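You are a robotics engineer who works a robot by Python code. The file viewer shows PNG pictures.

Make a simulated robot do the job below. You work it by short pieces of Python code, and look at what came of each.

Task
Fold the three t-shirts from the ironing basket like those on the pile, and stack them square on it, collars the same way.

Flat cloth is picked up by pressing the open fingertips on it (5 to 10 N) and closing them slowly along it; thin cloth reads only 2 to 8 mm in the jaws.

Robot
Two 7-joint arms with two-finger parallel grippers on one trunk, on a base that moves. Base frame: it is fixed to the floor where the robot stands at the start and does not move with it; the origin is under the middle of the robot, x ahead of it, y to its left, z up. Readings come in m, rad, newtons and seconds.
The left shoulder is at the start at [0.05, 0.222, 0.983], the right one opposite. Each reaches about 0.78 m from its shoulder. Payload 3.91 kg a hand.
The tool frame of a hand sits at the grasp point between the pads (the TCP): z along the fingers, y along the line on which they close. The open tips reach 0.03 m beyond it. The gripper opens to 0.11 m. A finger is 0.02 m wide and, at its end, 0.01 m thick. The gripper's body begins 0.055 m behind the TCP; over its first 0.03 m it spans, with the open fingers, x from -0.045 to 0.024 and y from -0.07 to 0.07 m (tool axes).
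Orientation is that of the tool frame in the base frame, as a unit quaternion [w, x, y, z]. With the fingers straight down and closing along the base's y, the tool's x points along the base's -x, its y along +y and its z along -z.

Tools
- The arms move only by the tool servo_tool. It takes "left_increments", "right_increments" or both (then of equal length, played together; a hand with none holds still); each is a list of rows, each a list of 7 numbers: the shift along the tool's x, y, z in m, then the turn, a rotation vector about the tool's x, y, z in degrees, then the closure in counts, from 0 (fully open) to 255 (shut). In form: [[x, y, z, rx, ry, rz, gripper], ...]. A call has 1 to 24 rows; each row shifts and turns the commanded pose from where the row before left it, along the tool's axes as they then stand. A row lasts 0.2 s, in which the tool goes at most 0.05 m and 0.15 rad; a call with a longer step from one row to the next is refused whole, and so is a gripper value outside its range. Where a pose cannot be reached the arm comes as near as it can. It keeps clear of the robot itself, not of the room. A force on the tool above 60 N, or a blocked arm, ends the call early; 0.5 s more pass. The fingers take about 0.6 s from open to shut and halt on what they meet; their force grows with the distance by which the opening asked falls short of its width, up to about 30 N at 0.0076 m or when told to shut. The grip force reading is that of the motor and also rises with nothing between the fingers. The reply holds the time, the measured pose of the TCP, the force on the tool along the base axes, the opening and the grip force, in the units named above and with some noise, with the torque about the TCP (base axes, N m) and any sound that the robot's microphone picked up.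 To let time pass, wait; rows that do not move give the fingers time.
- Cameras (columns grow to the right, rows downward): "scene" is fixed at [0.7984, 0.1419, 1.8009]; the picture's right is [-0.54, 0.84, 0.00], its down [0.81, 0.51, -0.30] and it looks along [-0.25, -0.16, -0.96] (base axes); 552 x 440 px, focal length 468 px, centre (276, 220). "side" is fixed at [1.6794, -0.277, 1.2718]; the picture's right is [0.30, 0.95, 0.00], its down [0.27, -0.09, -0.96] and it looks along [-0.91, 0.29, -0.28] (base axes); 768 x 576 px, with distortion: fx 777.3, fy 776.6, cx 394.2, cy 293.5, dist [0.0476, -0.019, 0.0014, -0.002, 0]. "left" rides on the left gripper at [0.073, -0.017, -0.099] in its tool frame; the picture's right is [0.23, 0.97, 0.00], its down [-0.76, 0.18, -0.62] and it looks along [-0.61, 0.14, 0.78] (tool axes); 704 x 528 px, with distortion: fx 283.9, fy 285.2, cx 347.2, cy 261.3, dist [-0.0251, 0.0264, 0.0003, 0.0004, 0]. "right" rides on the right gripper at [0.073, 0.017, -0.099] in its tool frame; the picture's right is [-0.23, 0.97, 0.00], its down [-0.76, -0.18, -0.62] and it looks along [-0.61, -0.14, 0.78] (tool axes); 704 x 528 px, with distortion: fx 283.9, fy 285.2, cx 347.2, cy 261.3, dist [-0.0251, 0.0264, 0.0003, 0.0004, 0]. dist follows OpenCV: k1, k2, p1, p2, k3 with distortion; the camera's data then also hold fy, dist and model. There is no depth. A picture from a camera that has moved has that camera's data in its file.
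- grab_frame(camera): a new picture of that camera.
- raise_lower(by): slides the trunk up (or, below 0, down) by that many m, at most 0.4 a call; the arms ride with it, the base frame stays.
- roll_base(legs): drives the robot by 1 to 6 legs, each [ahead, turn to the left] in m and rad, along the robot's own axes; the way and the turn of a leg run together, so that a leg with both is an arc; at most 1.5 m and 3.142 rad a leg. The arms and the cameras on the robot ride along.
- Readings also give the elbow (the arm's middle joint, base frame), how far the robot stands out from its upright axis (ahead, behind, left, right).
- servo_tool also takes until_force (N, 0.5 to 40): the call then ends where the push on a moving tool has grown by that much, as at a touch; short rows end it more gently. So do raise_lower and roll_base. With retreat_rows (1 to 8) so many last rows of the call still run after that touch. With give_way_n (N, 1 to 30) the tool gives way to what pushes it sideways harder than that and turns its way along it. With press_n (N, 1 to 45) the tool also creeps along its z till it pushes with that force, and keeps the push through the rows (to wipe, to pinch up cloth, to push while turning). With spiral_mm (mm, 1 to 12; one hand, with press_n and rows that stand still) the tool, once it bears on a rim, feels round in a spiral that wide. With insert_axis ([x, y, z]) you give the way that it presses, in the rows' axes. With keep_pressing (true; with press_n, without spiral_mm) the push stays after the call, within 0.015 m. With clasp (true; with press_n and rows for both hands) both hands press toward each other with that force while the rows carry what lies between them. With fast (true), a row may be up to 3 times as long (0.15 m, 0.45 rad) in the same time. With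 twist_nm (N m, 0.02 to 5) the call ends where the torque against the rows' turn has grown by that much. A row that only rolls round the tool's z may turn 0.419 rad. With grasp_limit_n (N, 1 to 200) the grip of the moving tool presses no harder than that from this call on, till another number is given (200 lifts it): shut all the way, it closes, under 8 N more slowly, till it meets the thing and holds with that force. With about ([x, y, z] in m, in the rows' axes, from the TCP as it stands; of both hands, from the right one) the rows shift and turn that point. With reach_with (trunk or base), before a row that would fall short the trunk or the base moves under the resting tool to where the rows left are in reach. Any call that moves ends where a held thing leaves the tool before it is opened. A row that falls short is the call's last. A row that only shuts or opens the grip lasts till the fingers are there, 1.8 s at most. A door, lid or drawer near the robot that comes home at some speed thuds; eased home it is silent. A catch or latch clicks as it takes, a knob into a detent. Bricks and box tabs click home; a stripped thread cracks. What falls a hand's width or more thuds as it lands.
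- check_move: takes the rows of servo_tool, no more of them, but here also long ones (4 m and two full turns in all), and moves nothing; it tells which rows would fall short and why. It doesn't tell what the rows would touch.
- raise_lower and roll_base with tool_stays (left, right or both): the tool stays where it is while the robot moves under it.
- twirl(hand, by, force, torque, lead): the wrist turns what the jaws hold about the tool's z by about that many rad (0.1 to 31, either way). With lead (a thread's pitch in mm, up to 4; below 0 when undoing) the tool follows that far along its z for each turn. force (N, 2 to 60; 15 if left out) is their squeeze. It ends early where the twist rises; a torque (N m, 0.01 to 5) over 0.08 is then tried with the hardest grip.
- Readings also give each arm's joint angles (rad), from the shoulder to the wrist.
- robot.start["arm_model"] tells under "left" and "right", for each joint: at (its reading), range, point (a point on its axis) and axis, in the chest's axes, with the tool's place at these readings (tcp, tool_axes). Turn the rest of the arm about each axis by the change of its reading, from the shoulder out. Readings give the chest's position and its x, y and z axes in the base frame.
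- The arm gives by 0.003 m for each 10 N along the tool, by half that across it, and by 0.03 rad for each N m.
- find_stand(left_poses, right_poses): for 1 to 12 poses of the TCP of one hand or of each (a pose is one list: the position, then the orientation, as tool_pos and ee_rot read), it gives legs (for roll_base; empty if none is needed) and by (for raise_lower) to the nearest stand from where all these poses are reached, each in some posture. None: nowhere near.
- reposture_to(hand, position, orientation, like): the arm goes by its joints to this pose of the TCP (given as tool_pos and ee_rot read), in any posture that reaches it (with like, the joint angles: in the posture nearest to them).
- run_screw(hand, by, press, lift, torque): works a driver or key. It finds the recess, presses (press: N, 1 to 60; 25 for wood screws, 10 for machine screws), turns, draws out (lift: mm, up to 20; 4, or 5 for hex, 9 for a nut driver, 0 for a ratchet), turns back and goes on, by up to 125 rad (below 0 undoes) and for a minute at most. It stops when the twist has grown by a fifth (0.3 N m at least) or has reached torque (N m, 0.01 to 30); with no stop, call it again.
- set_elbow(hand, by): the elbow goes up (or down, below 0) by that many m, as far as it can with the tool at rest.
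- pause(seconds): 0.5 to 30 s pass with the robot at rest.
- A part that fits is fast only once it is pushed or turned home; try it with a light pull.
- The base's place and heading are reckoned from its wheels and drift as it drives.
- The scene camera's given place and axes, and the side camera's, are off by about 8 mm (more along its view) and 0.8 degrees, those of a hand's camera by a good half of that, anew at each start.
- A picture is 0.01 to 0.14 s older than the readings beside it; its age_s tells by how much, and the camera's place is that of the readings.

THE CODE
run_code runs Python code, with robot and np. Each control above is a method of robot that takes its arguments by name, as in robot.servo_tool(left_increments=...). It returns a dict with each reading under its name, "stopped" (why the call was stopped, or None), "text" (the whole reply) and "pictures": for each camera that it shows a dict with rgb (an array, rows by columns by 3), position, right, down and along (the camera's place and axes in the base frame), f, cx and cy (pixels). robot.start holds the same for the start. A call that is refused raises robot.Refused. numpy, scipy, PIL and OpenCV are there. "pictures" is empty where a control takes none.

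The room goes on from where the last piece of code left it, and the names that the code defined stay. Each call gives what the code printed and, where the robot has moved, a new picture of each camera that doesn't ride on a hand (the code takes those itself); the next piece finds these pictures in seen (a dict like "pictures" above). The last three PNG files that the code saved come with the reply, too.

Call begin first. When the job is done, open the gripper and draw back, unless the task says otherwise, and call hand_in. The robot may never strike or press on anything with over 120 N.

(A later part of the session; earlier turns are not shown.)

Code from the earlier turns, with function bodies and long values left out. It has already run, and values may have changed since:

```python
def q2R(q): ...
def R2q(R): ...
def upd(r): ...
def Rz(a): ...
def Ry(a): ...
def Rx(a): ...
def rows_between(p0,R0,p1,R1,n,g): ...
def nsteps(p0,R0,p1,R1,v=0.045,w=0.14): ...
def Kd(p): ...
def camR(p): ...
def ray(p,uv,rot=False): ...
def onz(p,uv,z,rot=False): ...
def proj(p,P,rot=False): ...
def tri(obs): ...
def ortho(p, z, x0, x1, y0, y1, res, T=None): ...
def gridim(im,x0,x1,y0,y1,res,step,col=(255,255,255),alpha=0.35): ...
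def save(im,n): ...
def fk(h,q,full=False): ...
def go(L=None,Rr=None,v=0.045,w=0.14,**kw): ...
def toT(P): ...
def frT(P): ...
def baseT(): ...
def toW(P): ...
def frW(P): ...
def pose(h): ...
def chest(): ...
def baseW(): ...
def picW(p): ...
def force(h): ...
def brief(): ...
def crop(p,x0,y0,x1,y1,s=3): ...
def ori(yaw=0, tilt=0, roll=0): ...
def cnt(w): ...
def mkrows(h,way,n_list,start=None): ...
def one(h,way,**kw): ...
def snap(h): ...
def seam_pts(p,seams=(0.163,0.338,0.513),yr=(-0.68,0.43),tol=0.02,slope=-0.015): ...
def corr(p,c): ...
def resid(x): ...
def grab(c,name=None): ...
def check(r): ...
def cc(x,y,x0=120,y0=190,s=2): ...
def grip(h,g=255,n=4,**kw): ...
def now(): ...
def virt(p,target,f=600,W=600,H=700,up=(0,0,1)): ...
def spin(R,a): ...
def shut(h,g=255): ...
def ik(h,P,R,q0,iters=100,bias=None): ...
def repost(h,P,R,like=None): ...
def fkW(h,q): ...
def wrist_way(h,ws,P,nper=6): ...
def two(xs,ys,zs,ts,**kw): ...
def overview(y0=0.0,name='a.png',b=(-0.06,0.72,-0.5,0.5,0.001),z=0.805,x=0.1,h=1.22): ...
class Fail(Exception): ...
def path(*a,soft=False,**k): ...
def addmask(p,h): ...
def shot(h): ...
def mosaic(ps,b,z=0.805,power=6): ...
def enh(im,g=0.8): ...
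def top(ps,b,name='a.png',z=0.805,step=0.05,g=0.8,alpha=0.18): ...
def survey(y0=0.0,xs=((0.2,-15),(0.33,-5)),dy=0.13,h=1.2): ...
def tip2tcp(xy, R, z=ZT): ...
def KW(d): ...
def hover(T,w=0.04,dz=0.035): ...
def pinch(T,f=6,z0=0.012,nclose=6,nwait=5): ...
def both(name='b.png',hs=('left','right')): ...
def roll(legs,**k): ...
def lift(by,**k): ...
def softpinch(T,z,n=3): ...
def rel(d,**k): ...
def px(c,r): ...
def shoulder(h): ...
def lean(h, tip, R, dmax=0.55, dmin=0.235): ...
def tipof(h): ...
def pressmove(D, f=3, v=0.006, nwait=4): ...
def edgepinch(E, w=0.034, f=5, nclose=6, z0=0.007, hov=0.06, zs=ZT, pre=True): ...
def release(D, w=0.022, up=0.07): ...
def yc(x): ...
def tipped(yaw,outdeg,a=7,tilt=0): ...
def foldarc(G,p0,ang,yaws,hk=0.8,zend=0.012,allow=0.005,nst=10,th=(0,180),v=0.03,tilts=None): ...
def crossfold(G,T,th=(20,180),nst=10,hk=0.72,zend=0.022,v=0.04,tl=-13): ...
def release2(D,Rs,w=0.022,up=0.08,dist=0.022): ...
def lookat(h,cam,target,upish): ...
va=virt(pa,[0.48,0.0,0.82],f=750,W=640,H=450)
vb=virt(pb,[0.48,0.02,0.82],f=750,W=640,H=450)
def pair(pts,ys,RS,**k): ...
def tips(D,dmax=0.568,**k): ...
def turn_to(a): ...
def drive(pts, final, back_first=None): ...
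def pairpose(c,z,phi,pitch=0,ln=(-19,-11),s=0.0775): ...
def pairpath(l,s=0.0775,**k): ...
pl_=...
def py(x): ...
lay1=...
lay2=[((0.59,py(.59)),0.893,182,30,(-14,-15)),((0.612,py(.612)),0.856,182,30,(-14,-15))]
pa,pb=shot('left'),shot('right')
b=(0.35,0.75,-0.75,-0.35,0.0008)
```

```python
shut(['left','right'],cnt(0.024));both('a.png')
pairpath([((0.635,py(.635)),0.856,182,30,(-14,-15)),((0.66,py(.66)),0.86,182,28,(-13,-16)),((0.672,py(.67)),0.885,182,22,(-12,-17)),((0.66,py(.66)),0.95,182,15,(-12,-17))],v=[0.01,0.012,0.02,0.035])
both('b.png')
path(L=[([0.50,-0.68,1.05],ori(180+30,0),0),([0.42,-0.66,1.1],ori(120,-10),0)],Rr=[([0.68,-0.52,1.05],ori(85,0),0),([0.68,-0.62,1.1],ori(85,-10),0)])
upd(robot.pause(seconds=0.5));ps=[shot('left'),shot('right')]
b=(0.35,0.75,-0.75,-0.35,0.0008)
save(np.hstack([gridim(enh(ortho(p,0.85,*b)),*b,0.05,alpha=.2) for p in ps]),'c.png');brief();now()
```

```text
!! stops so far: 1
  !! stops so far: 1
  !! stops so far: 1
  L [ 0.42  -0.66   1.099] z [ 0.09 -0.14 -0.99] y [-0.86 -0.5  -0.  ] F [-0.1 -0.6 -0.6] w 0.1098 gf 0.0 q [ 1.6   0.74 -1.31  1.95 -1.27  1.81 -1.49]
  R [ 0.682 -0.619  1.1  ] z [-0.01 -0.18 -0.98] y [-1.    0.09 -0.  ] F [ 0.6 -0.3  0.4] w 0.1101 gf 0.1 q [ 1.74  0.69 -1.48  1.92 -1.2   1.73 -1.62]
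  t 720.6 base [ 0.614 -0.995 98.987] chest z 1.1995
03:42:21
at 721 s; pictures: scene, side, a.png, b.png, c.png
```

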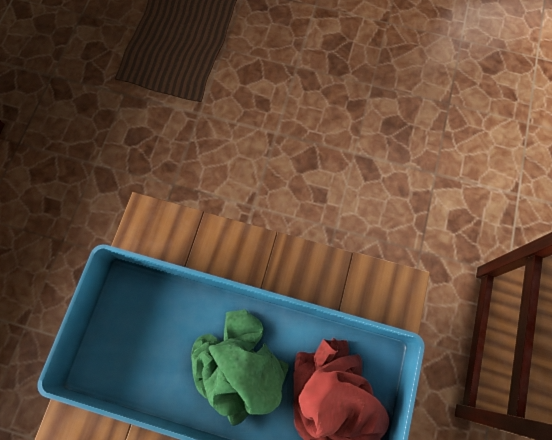

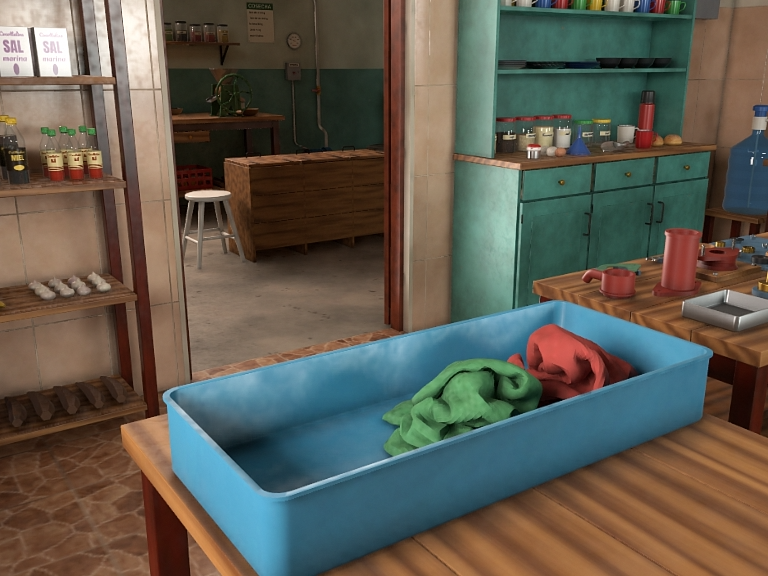

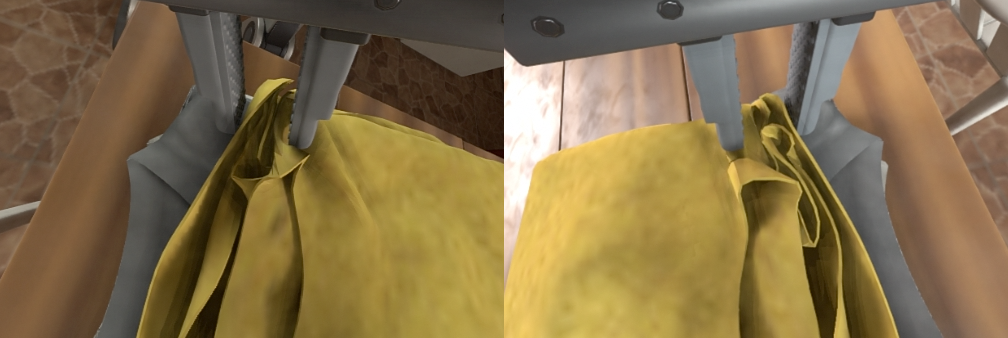

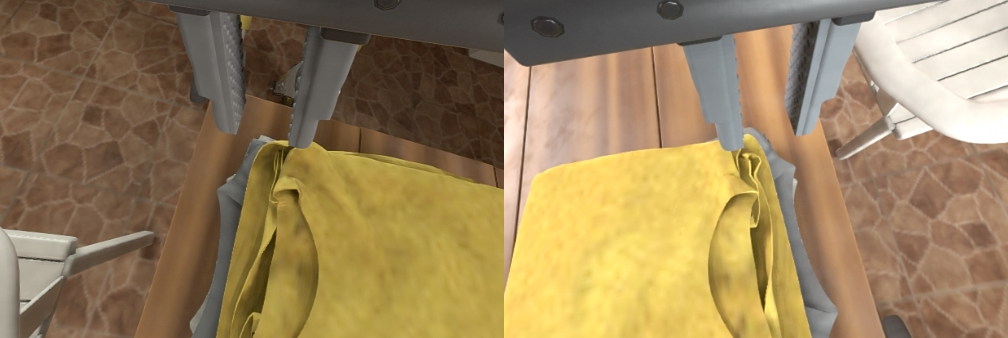

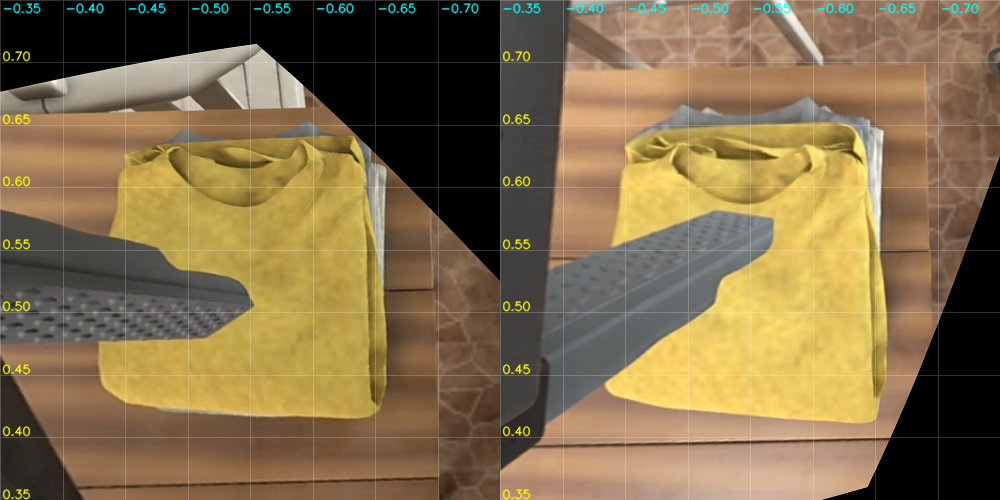

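```python
path(L=[([0.35,-0.72,1.05],ori(110,0))],Rr=[([0.60,-0.70,0.97],ori(85,25)),([0.57,-0.715,0.90],ori(80,45))]);pa=grab('right')
va=virt(pa,[0.54,-0.58,0.84],f=600,W=760,H=400)
path(Rr=[([0.70,-0.66,0.97],ori(110,25)),([0.73,-0.62,0.93],ori(125,35))],soft=True);pb=grab('right')
vb=virt(pb,[0.61,-0.545,0.85],f=700,W=760,H=450)
save(enh(np.vstack([va['rgb'],vb['rgb']])),'a.png');brief()
```

```text
Traceback (most recent call last):
  File "code99", line 2, in <module>
    path(L=[([0.35,-0.72,1.05],ori(110,0))],Rr=[([0.60,-0.70,0.97],ori(85,25)),([0.57,-0.715,0.90],ori(80,45))]);pa=grab('right')
    ~~~~^^^^^^^^^^^^^^^^^^^^^^^^^^^^^^^^^^^^^^^^^^^^^^^^^^^^^^^^^^^^^^^^^^^^^^^^^^^^^^^^^^^^^^^^^^^^^^^^^^^^^^^^
  File "code41", line 5, in path
    ok=_path(*a,**k)
  File "code16", line 21, in path
    ns[i]=max(ns[i],nsteps(p,R,p1,R1,v[i] if isinstance(v,list) else v,w)); p,R=p1,R1
              ~~^^^
IndexError: list index out of range
at 721 s; pictures: none, as the robot has not moved
```

```python
path(L=[([0.33,-0.70,1.05],ori(110,0))])
path(Rr=[([0.60,-0.68,0.97],ori(85,20)),([0.57,-0.69,0.915],ori(85,32))],soft=True);pa=grab('right')
va=virt(pa,[0.54,-0.58,0.84],f=550,W=760,H=400)
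path(Rr=[([0.70,-0.66,0.97],ori(110,25)),([0.72,-0.62,0.93],ori(120,32))],soft=True);pb=grab('right')
vb=virt(pb,[0.61,-0.545,0.85],f=700,W=760,H=450)
save(enh(np.vstack([va['rgb'],vb['rgb']])),'a.png');brief()
```

```text
!! stops so far: 1
  !! stops so far: 1
  !! right hand out of reach, approached as far as the arm can: row 4 (row 4: joint 4 at its end (1 is at the shoulder); short by 0.023 m and 0.07 rad)
  !! stops so far: 1
  L [ 0.327 -0.7    1.048] z [ 0.  0. -1.] y [-0.94 -0.34  0.  ] F [-0.7 -0.3  0.7] w 0.1098 gf 0.1 q [ 1.48  1.12 -1.31  2.24 -1.49  1.73 -1.83]
  R [ 0.677 -0.665  0.962] z [-0.12  0.41 -0.9 ] y [-0.96 -0.29 -0.  ] F [-0.3 -0.2 -0.1] w 0.1101 gf 0.2 q [ 1.78  0.65 -2.1   2.51 -2.26  1.31 -1.27]
  t 724.8 base [ 0.614 -0.995 98.987] chest z 1.1995
at 725 s; pictures: scene, side, a.png
```

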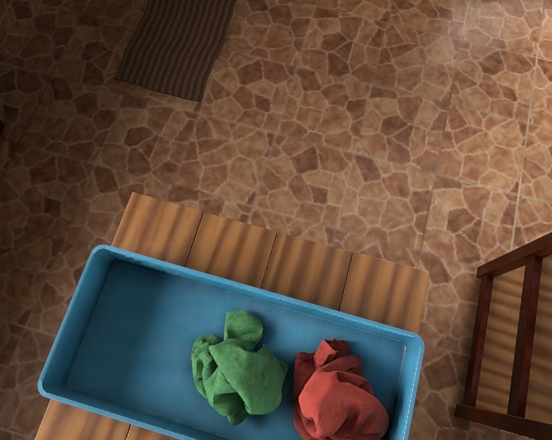

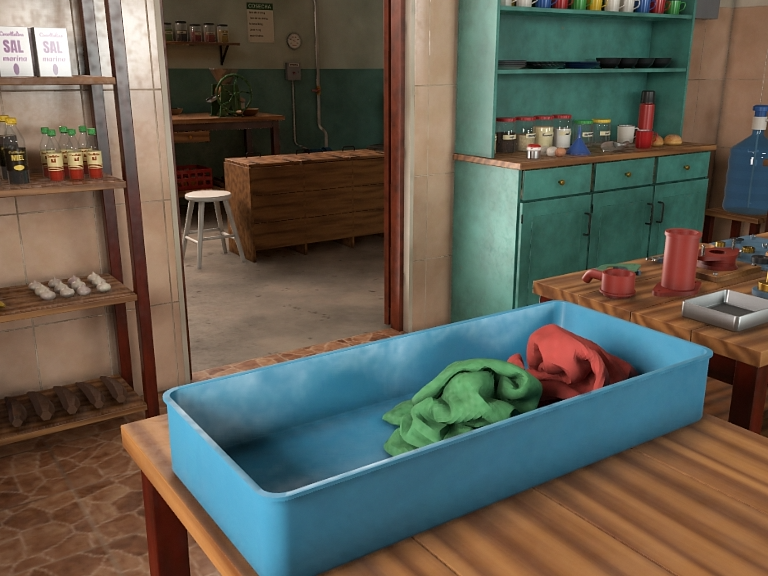

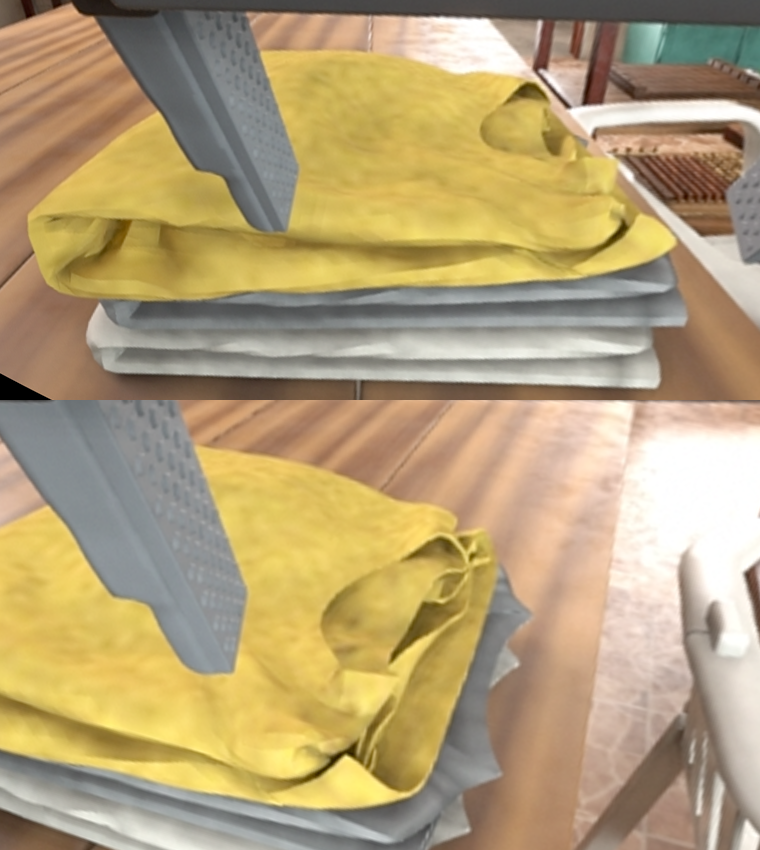

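```python
def check(r):
    bad=any('out of reach' in k for k in r)
    known=('_tool_pos','_ee_rot','_contact_force','_wrist_torque','_width','_grip_force','_joint angles','_elbow',"tool's z of",'trunk travel','robot x, y','stands out','chest ','time_s','mean force','stops so far','still pressing')
    for l in r['text'].split('\n'):
        if l.strip() and not any(k in l.split(':')[0] for k in known): print('  !!',l)
    return bad or bool(r['stopped'])
path(Rr=[([0.66,-0.58,0.97],ori(105,5)),([0.63,-0.52,0.94],ori(95,0))]);upd(robot.pause(seconds=0.5));pa=grab('right')
path(Rr=[([0.71,-0.50,0.95],ori(115,0,15))],soft=True);upd(robot.pause(seconds=0.5));pb=grab('right')
va=virt(pa,[0.62,-0.545,0.86],f=480,W=620,H=520,up=(0,1,0));vb=virt(pb,[0.62,-0.545,0.86],f=560,W=620,H=520,up=(0,1,0))
save(enh(np.hstack([va['rgb'],vb['rgb']])),'a.png');brief()
```

```text
L [ 0.329 -0.699  1.048] z [ 0.  0. -1.] y [-0.94 -0.34  0.  ] F [-1.  -0.7  0.1] w 0.1098 gf 0.0 q [ 1.47  1.12 -1.3   2.24 -1.49  1.74 -1.83]
  R [ 0.711 -0.498  0.95 ] z [-0.23 -0.11 -0.97] y [-0.88 -0.41  0.26] F [ 0.3 -0.2 -0.4] w 0.1101 gf 0.0 q [ 1.62  0.74 -1.85  1.56 -1.29  1.2  -2.69]
  t 728.7 base [ 0.614 -0.995 98.987] chest z 1.1986
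at 729 s; pictures: scene, side, a.png
```

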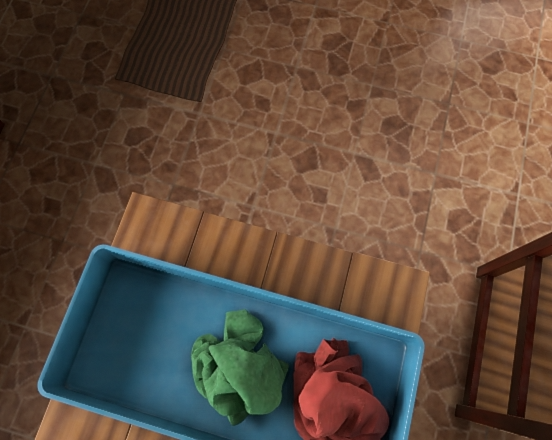

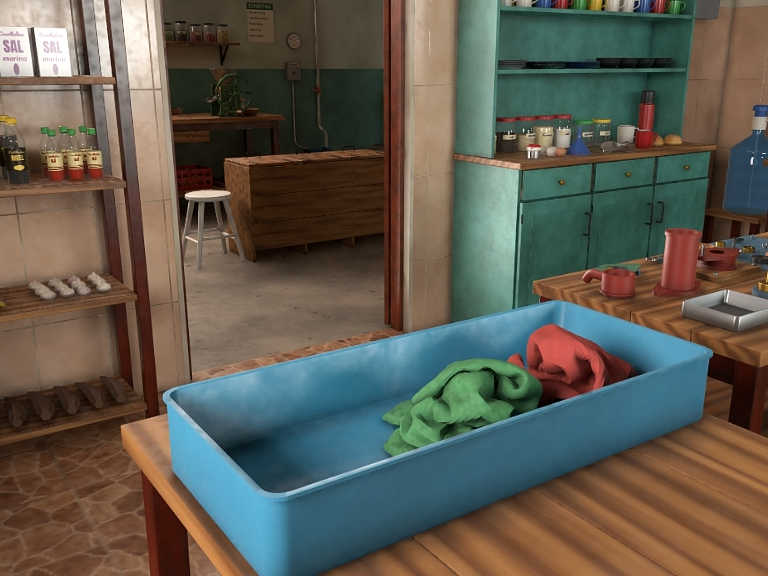

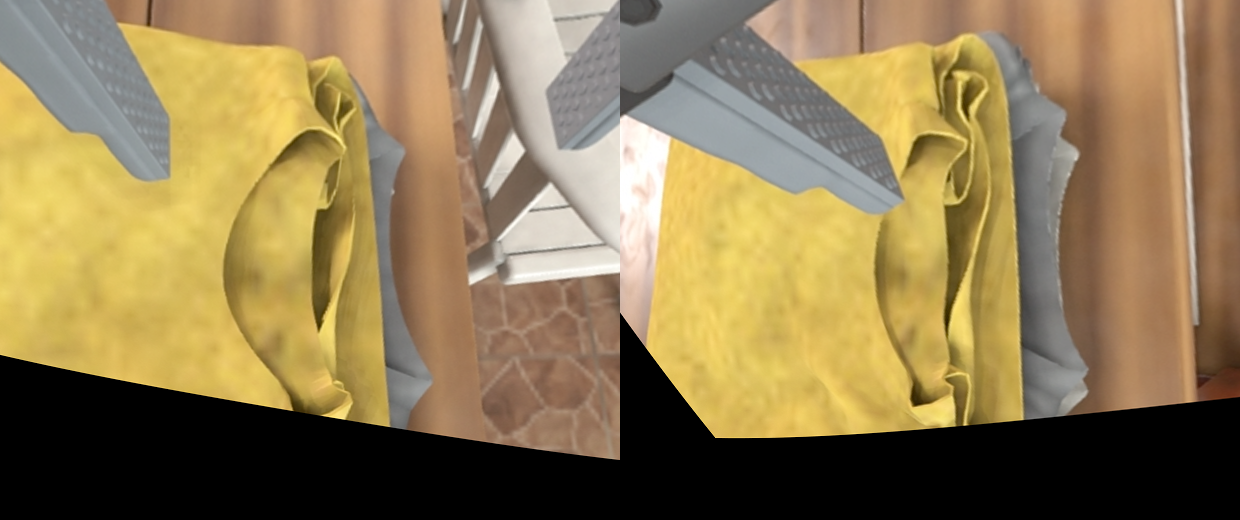

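```python
print('neck far',tri([(va,(344,150),0),(vb,(346,142),0)]))
print('neck near',tri([(va,(351,399),0),(vb,(331,400),0)]))
print('grey neck',tri([(va,(432,382),0),(vb,(467,372),0)]),tri([(va,(405,150),0),(vb,(445,110),0)]))
print('shoulder far',tri([(va,(300,52),0),(vb,(300,44),0)]))
print('front neckline',tri([(va,(224,272),0),(vb,(256,272),0)]))
```

```text
neck far (array([ 0.634, -0.497,  0.856]), [0.0004830166525851497, 0.0004830166525851425])
neck near (array([ 0.634, -0.597,  0.867]), [0.0012698296867647417, 0.0012698296867646648])
grey neck (array([ 0.672, -0.59 ,  0.826]), [0.00027884454294835147, 0.00027884454294833206]) (array([ 0.666, -0.483,  0.828]), [0.00011544107508152178, 0.00011544107508141097])
shoulder far (array([ 0.616, -0.454,  0.861]), [0.00023600881522257438, 0.00023600881522261796])
front neckline (array([ 0.586, -0.549,  0.854]), [0.0002942803456278339, 0.0002942803456279788])
at 729 s; pictures: none, as the robot has not moved
```

```python
tips({'right':[([0.66,-0.50,0.93],50,cnt(0.032)),([0.621,-0.492,0.89],0),([0.621,-0.492,0.854],0)]},v=[0.045,0.045,0.015],w=0.145);both('a.png',['right'])
shut('right');rel({'right':[0.006,0,0.018]},v=0.01);both('b.png',['right']);brief()
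```

```text
L [ 0.329 -0.699  1.048] z [ 0.  0. -1.] y [-0.94 -0.34  0.  ] F [-1.3 -0.1 -0.2] w 0.1098 gf 0.0 q [ 1.51  1.12 -1.32  2.24 -1.47  1.74 -1.83]
  R [ 0.626 -0.492  0.902] z [ 0.  0. -1.] y [-0.  1.  0.] F [-0.2 -0.5 -1. ] w 0.0036 gf 7.6 q [ 1.67  0.32 -2.07  1.39 -1.38  1.13 -0.41]
  t 738.7 base [ 0.614 -0.995 98.987] chest z 1.1933
at 739 s; pictures: scene, side, a.png, b.png
```

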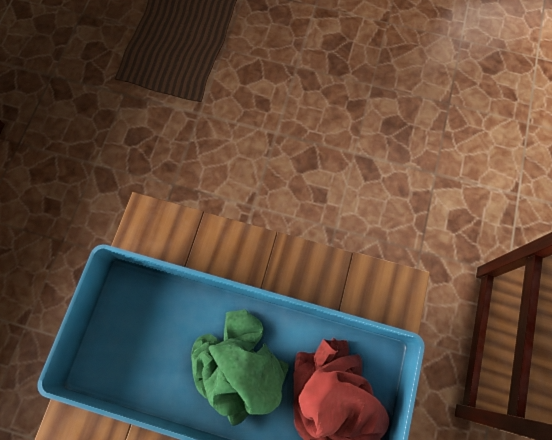

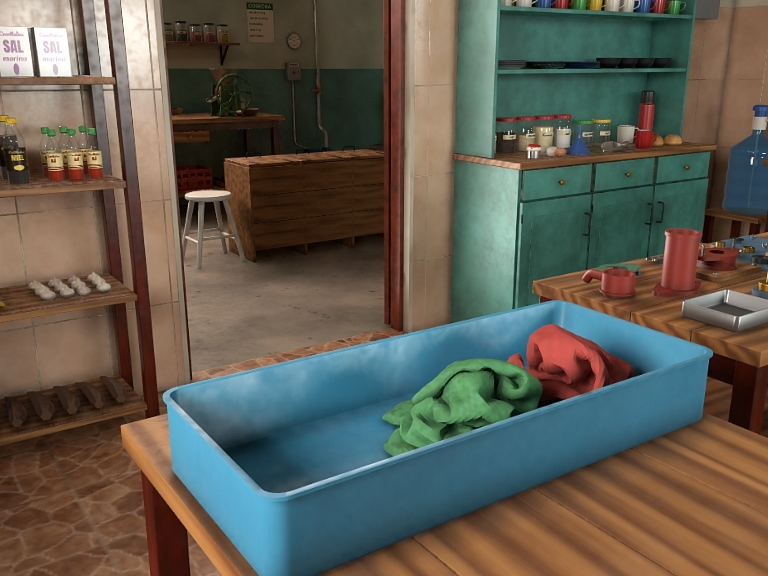

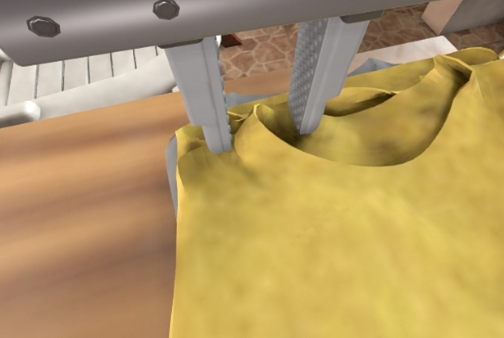

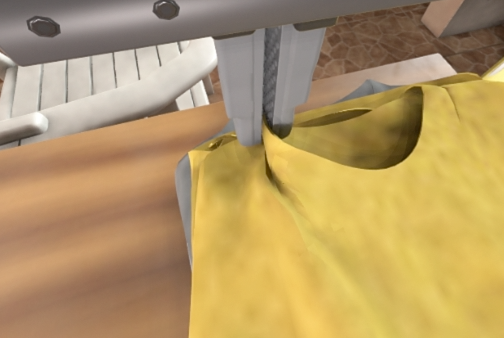

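```python
tips({'right':[([0.63,-0.492,0.895],0),([0.647,-0.491,0.885],0),([0.649,-0.490,0.862],0)]},v=0.01);both('a.png',['right'])
shut('right',cnt(0.02));rel({'right':[0.004,0,0.04]},v=0.015)
path(Rr=[([0.66,-0.56,0.98],ori(50,0),0),([0.63,-0.53,0.97],ori(95,0))],w=0.145);upd(robot.pause(seconds=0.5));pa=grab('right')
path(Rr=[([0.71,-0.52,0.97],ori(115,0,15))],soft=True);upd(robot.pause(seconds=0.5));pb=grab('right')
va=virt(pa,[0.62,-0.545,0.86],f=520,W=620,H=560,up=(0,1,0));vb=virt(pb,[0.62,-0.545,0.86],f=600,W=620,H=560,up=(0,1,0))
save(enh(np.hstack([va['rgb'],vb['rgb']])),'b.png');now()
```

```text
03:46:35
at 753 s; pictures: scene, side, a.png, b.png
```

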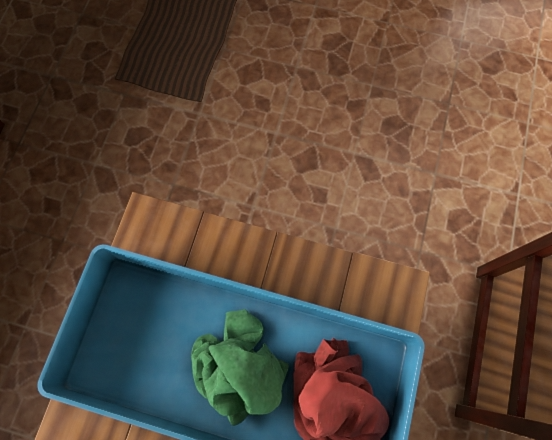

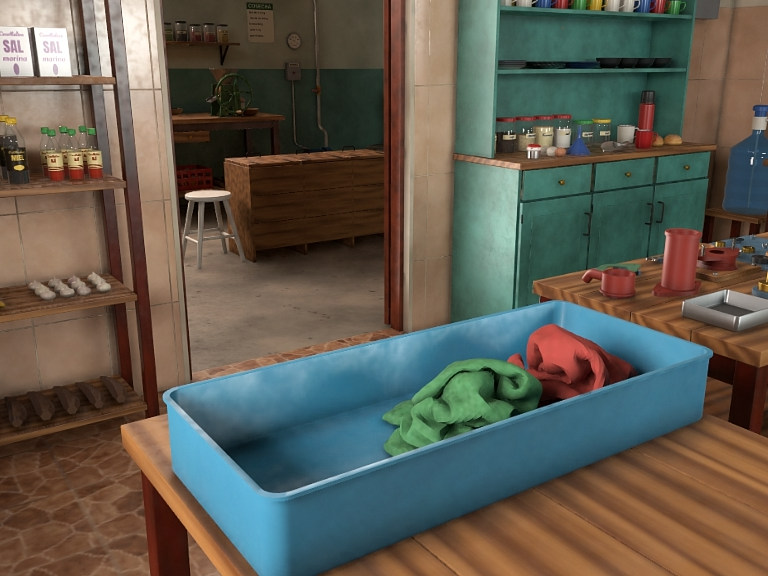

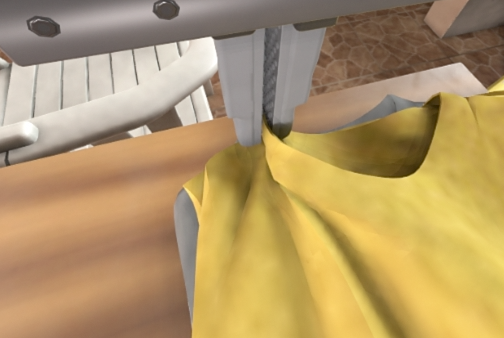

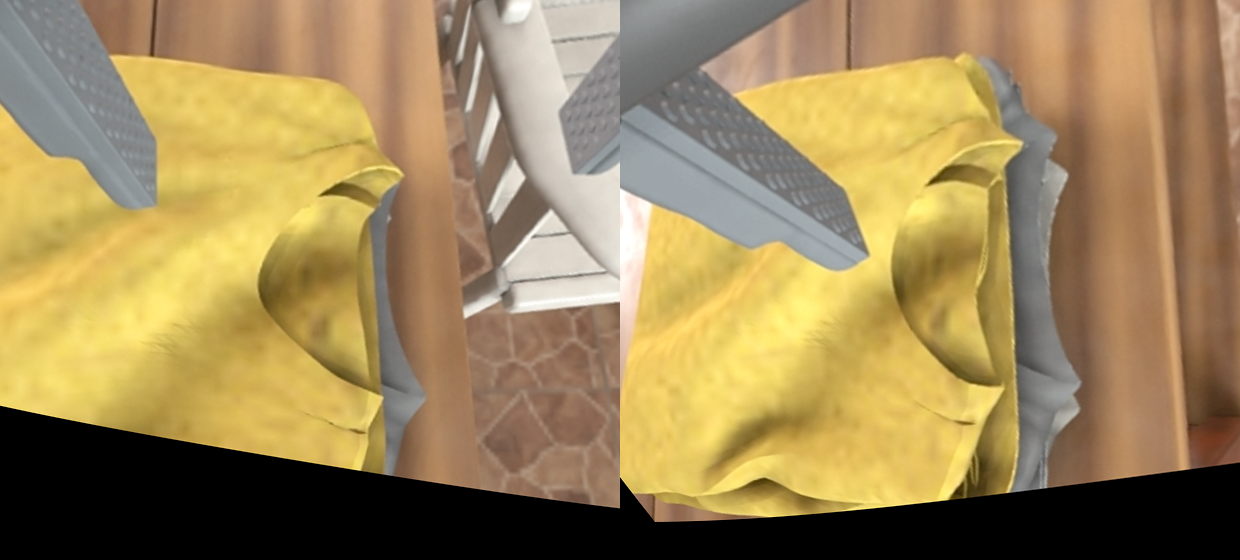

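```python
print('neck near',tri([(va,(382,396),0),(vb,(382,387),0)]),'far',tri([(va,(403,176),0),(vb,(401,144),0)]))
print(tri([(va,(365,432),0),(vb,(354,424),0)]))
path(Rr=[([0.64,-0.60,0.96],ori(90,0),cnt(0.034))]);upd(robot.pause(seconds=0.5));pc=grab('right')
b=(0.5,0.7,-0.70,-0.54,0.0004);save(gridim(enh(ortho(pc,0.858,*b)),*b,0.02,alpha=.2),'a.png')
```

```text
neck near (array([ 0.649, -0.589,  0.853]), [0.0016241448305358884, 0.001624144830535968]) far (array([ 0.661, -0.496,  0.858]), [0.0014721996780654397, 0.0014721996780655696])
(array([ 0.64 , -0.603,  0.861]), [0.0016041459771463735, 0.001604145977146607])
at 754 s; pictures: scene, side, a.png
```

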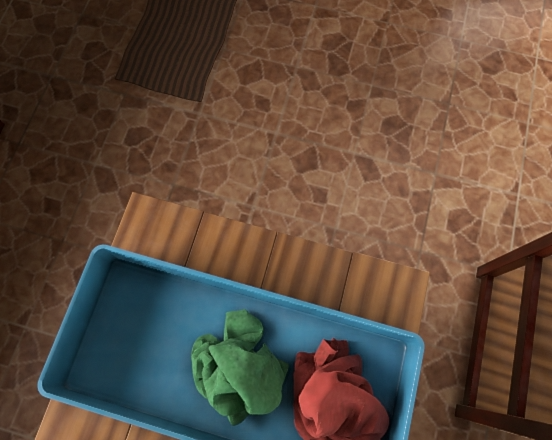

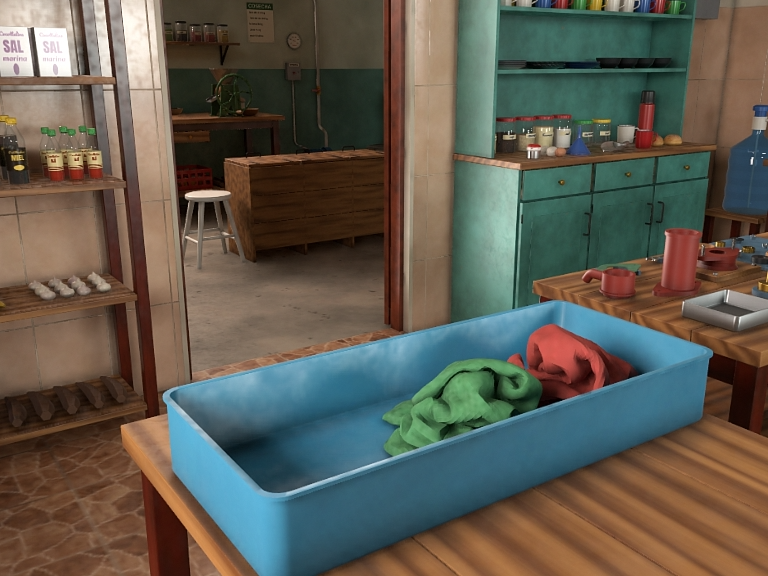

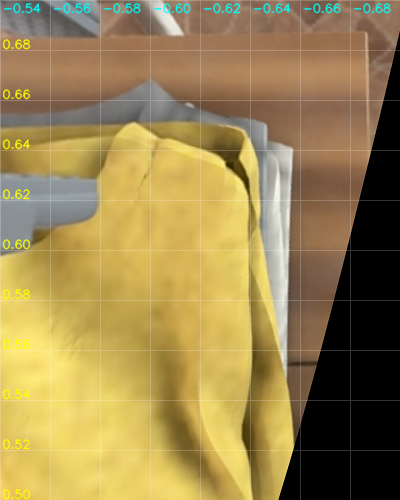

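```python
tips({'right':[([0.626,-0.614,0.89],0,cnt(0.03)),([0.626,-0.614,0.852],0)]},v=[0.045,0.015],w=0.145)
shut('right');rel({'right':[0.004,0,0.02]},v=0.01);both('a.png',['right']);brief()
```

```text
L [ 0.329 -0.699  1.048] z [ 0.  0. -1.] y [-0.94 -0.34  0.  ] F [-0.1 -0.2 -0.6] w 0.1098 gf 0.0 q [ 1.5   1.12 -1.32  2.24 -1.48  1.74 -1.83]
  R [ 0.631 -0.616  0.901] z [ 0. -0. -1.] y [-0.  1. -0.] F [ 0.8 -0.2  0.2] w 0.0037 gf 10.4 q [ 1.69  0.43 -2.06  1.91 -1.62  1.12  0.05]
  t 763.7 base [ 0.614 -0.995 98.987] chest z 1.1939
at 764 s; pictures: scene, side, a.png
```

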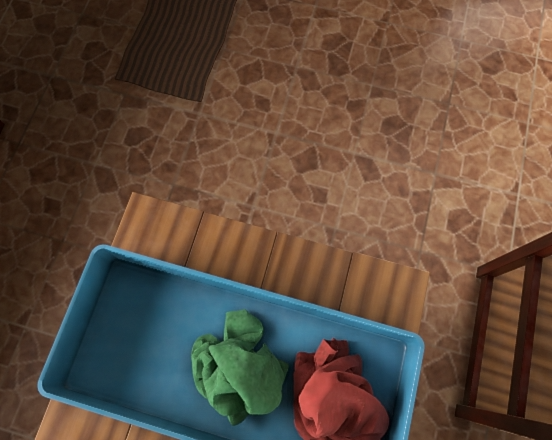

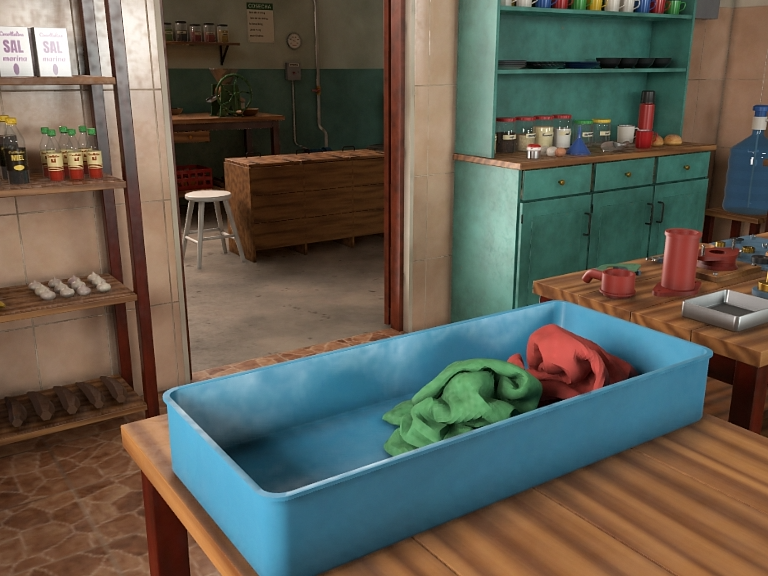

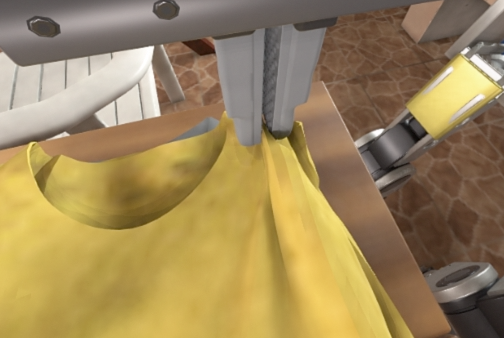

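```python
tips({'right':[([0.638,-0.617,0.878],0),([0.643,-0.617,0.86],0)]},v=0.01)
shut('right',cnt(0.024));rel({'right':[0.004,0,0.04]},v=0.015)
def pileview(z=0.855,name='a.png'):
    path(L=[([0.47,-0.57,1.1],ori(100,-12),0)],Rr=[([0.70,-0.62,1.08],ori(95,-5),0)],w=0.145);upd(robot.pause(seconds=0.5));ps=[shot('left')]
    path(L=[([0.30,-0.70,1.08],ori(110,0))],Rr=[([0.55,-0.56,1.1],ori(92,-12))]);upd(robot.pause(seconds=0.5));ps+=[shot('right')]
    path(Rr=[([0.58,-0.68,0.97+z-0.855],ori(85,20)),([0.55,-0.68,0.925+z-0.855],ori(85,30))],soft=True);pa=grab('right')
    b=(0.37,0.72,-0.72,-0.37,0.0007)
    im=gridim(enh(ortho(ps[1],z,*b)),*b,0.05,alpha=.2)
    va=virt(pa,[0.54,-0.58,z-0.015],f=500,W=700,H=im.shape[0])
    save(np.hstack([im,enh(va['rgb'])]),name); return ps,va
ps,va=pileview();now()
```

```text
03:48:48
at 774 s; pictures: scene, side, a.png
```

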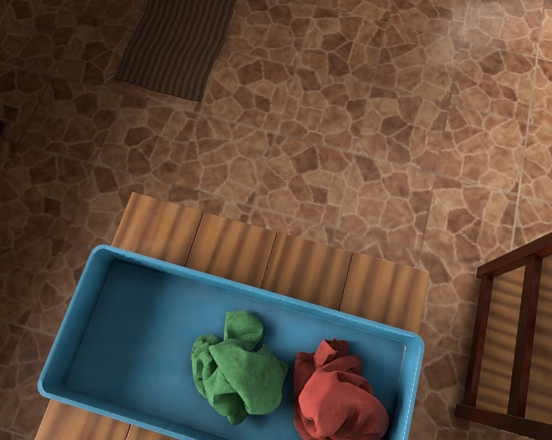

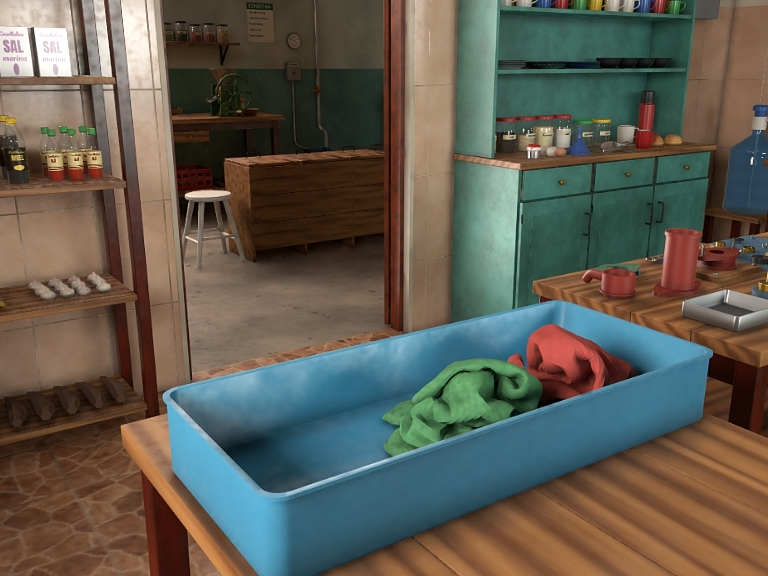

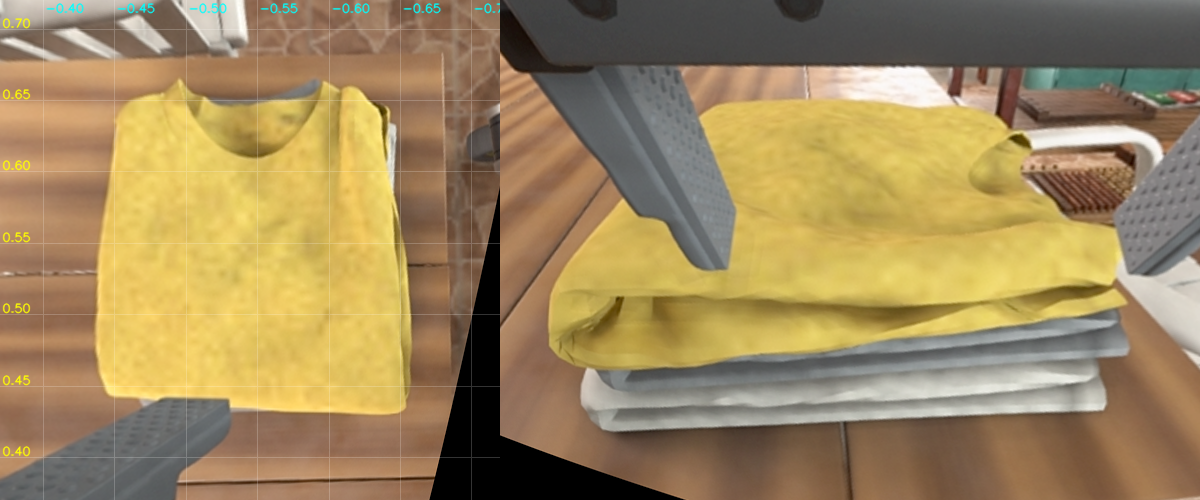

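```python
def pat(h,pts,yaw,z,w=0.06,f=6):
    for p in pts:
        tips({h:[([p[0],p[1],z+0.025],yaw,cnt(w)),([p[0],p[1],z-0.012],yaw)]},v=[0.045,0.015],w=0.145)
        one(h,[(None,)],n=[6],press_n=f);print(tipof(h),force(h).round(1))
        rel({h:[0,0,z+0.025-tipof(h)[2]]},v=0.03)
tips({'right':[([0.5,-0.6,0.95],45)]},w=0.145)
pat('right',[(0.452,-0.60),(0.456,-0.49)],0,0.86)
path(Rr=[([0.55,-0.62,0.99],ori(50,10),0),([0.58,-0.68,0.97],ori(85,20)),([0.55,-0.68,0.925],ori(85,30))],soft=True,w=0.145);pa=grab('right')
vb=virt(pa,[0.54,-0.58,0.84],f=500,W=700,H=500);save(enh(np.hstack([va['rgb'][50:460],vb['rgb'][50:460]])),'a.png');now()
```

```text
[ 0.451 -0.601  0.85 ] [-0.3 -0.7  5.4]
[ 0.457 -0.49   0.85 ] [ 0.1 -0.6  6.7]
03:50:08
at 787 s; pictures: scene, side, a.png
```

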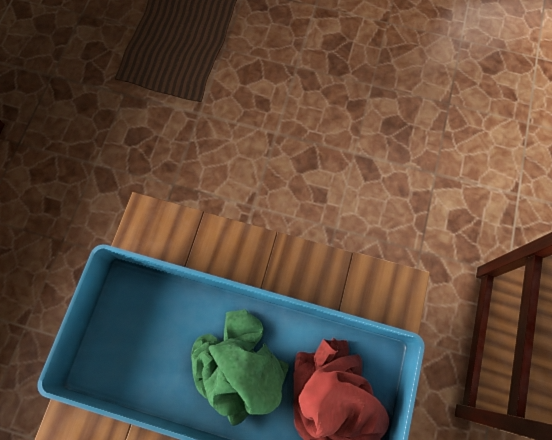

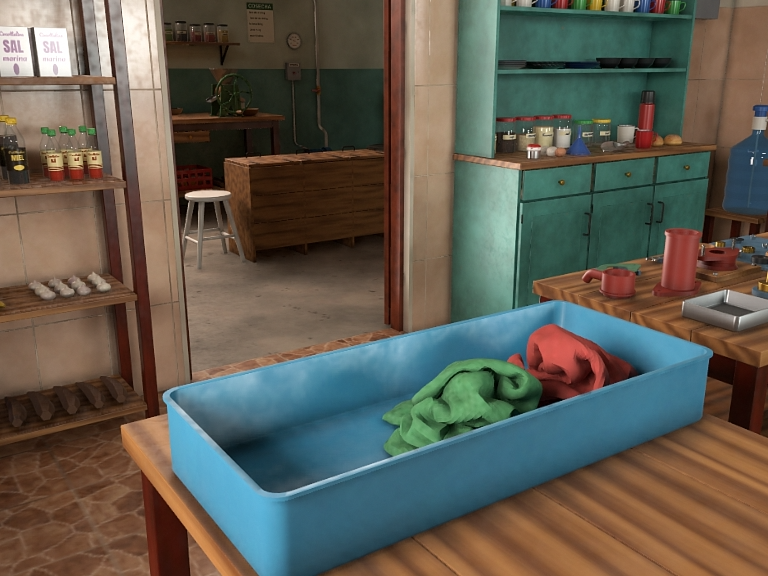

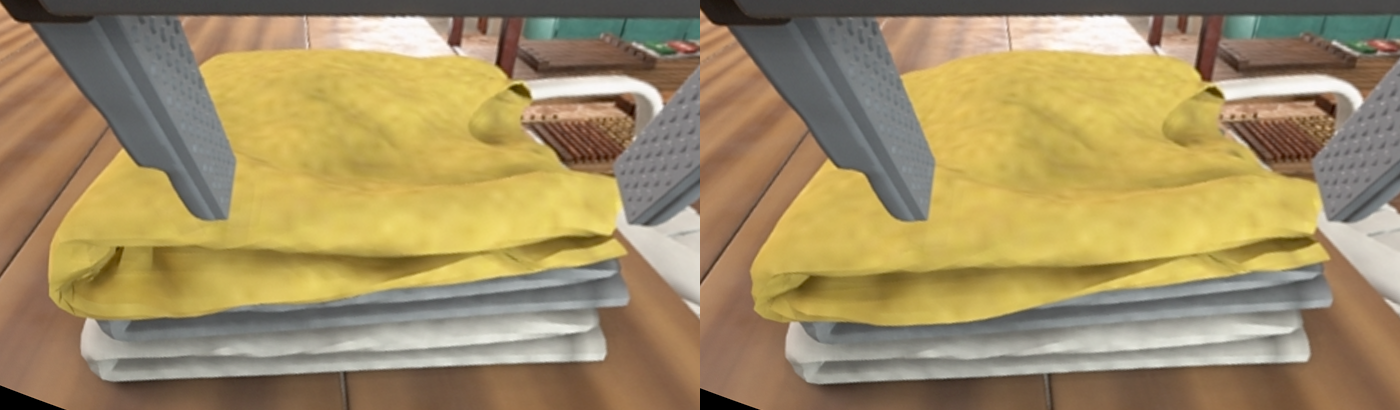

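```python
tips({'right':[([0.55,-0.62,0.93],90)]},w=0.145)
pat('right',[(0.525,-0.635),(0.605,-0.627),(0.605,-0.468),(0.52,-0.458)],90,0.86,w=0.04)
ps,va=pileview();now()
```

```text
[ 0.525 -0.633  0.85 ] [-1.2 -0.   5.3]
[ 0.605 -0.625  0.849] [2.  0.3 5.6]
[ 0.602 -0.468  0.851] [0.8 1.1 6.4]
[ 0.519 -0.458  0.851] [-0.4 -0.3  6.4]
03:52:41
at 811 s; pictures: scene, side, a.png
```

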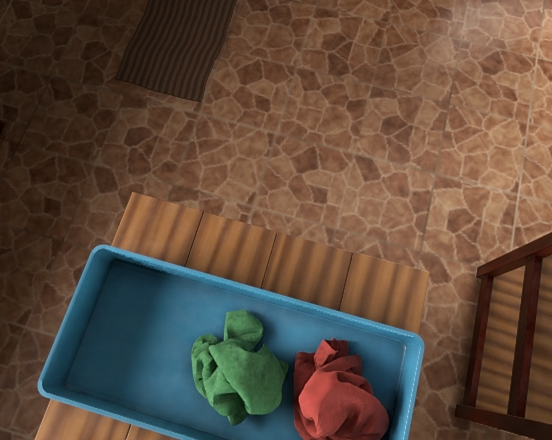

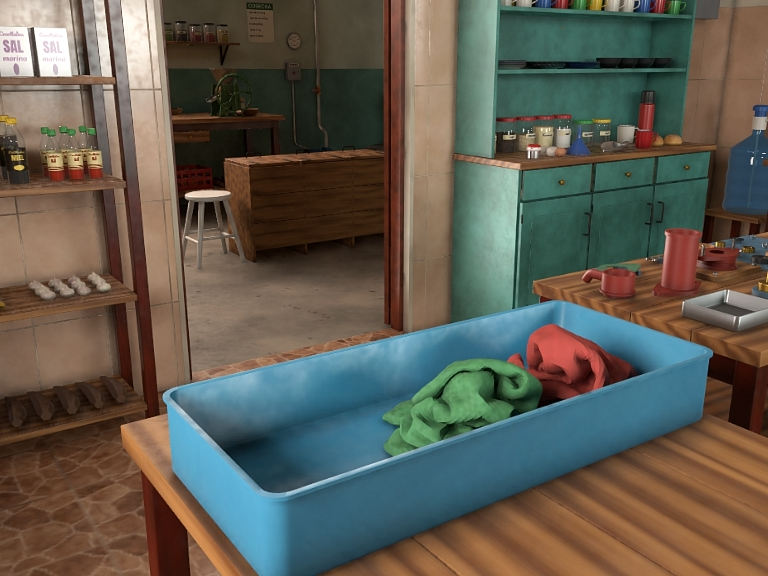

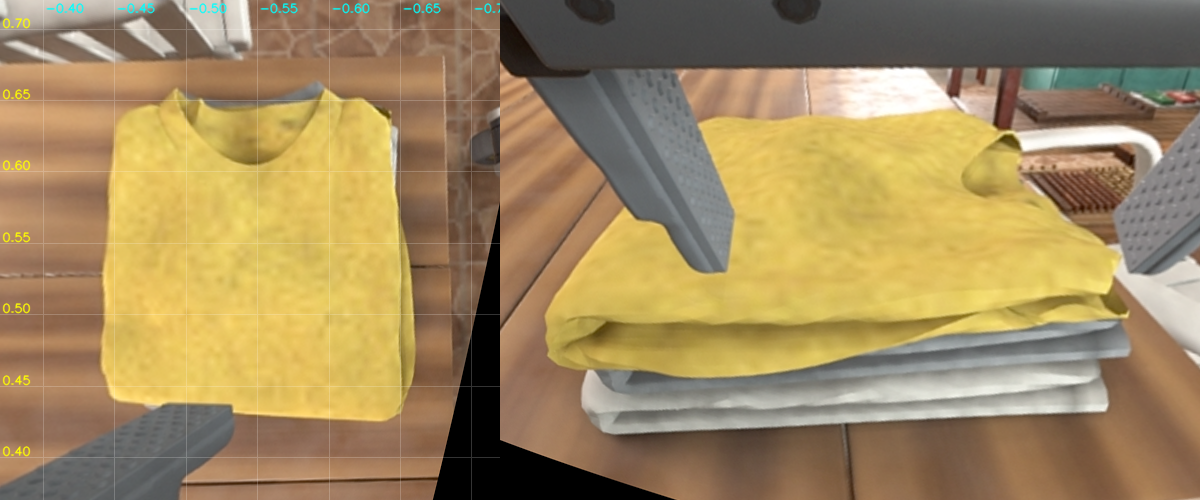

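```python
def relpose(f,l,z,yaw=0,tilt=0):
    x,y,a=baseW(); return (np.array([x,y,0])+Rz(a)@np.array([f,l,0])+[0,0,z],ori(a+yaw,tilt))
def home(z=1.17):
    path(L=[(*relpose(0.36,0.15,z,10,0),0)],Rr=[(*relpose(0.36,-0.15,z,-10,0),0)],w=0.145)
rel({'right':[0,0.03,0.1]});home();brief()
drive([(-0.38,-1.05)],90,back_first=0.06)
drive([(-0.38,0.30)],0)
roll([[0.17,0]]);print(baseW())
ps=survey(0.3,xs=((0.2,-15),(0.33,-5)));top(ps,(-0.06,0.72,-0.1,0.9,0.0012),z=0.80);now()
```

```text
L [ 0.409 -0.663  1.169] z [ 0.  0. -1.] y [-0.94 -0.33 -0.  ] F [0.3 0.5 0.4] w 0.1098 gf 0.0 q [ 1.94  0.75 -1.43  1.96 -1.16  1.82 -1.68]
  R [ 0.707 -0.617  1.171] z [-0.  0. -1.] y [-1.    0.02  0.  ] F [-0.7 -0.1  1.2] w 0.1099 gf 0.3 q [ 2.22  0.75 -1.75  1.96 -1.04  1.64 -1.78]
  t 813.3 base [ 0.614 -0.995 98.987] chest z 1.1949
base [-0.396 -1.036 89.934]
base [-0.373  0.311 -1.119]
[-0.205  0.309 -1.119]
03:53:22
at 843 s; pictures: scene, side, a.png
```

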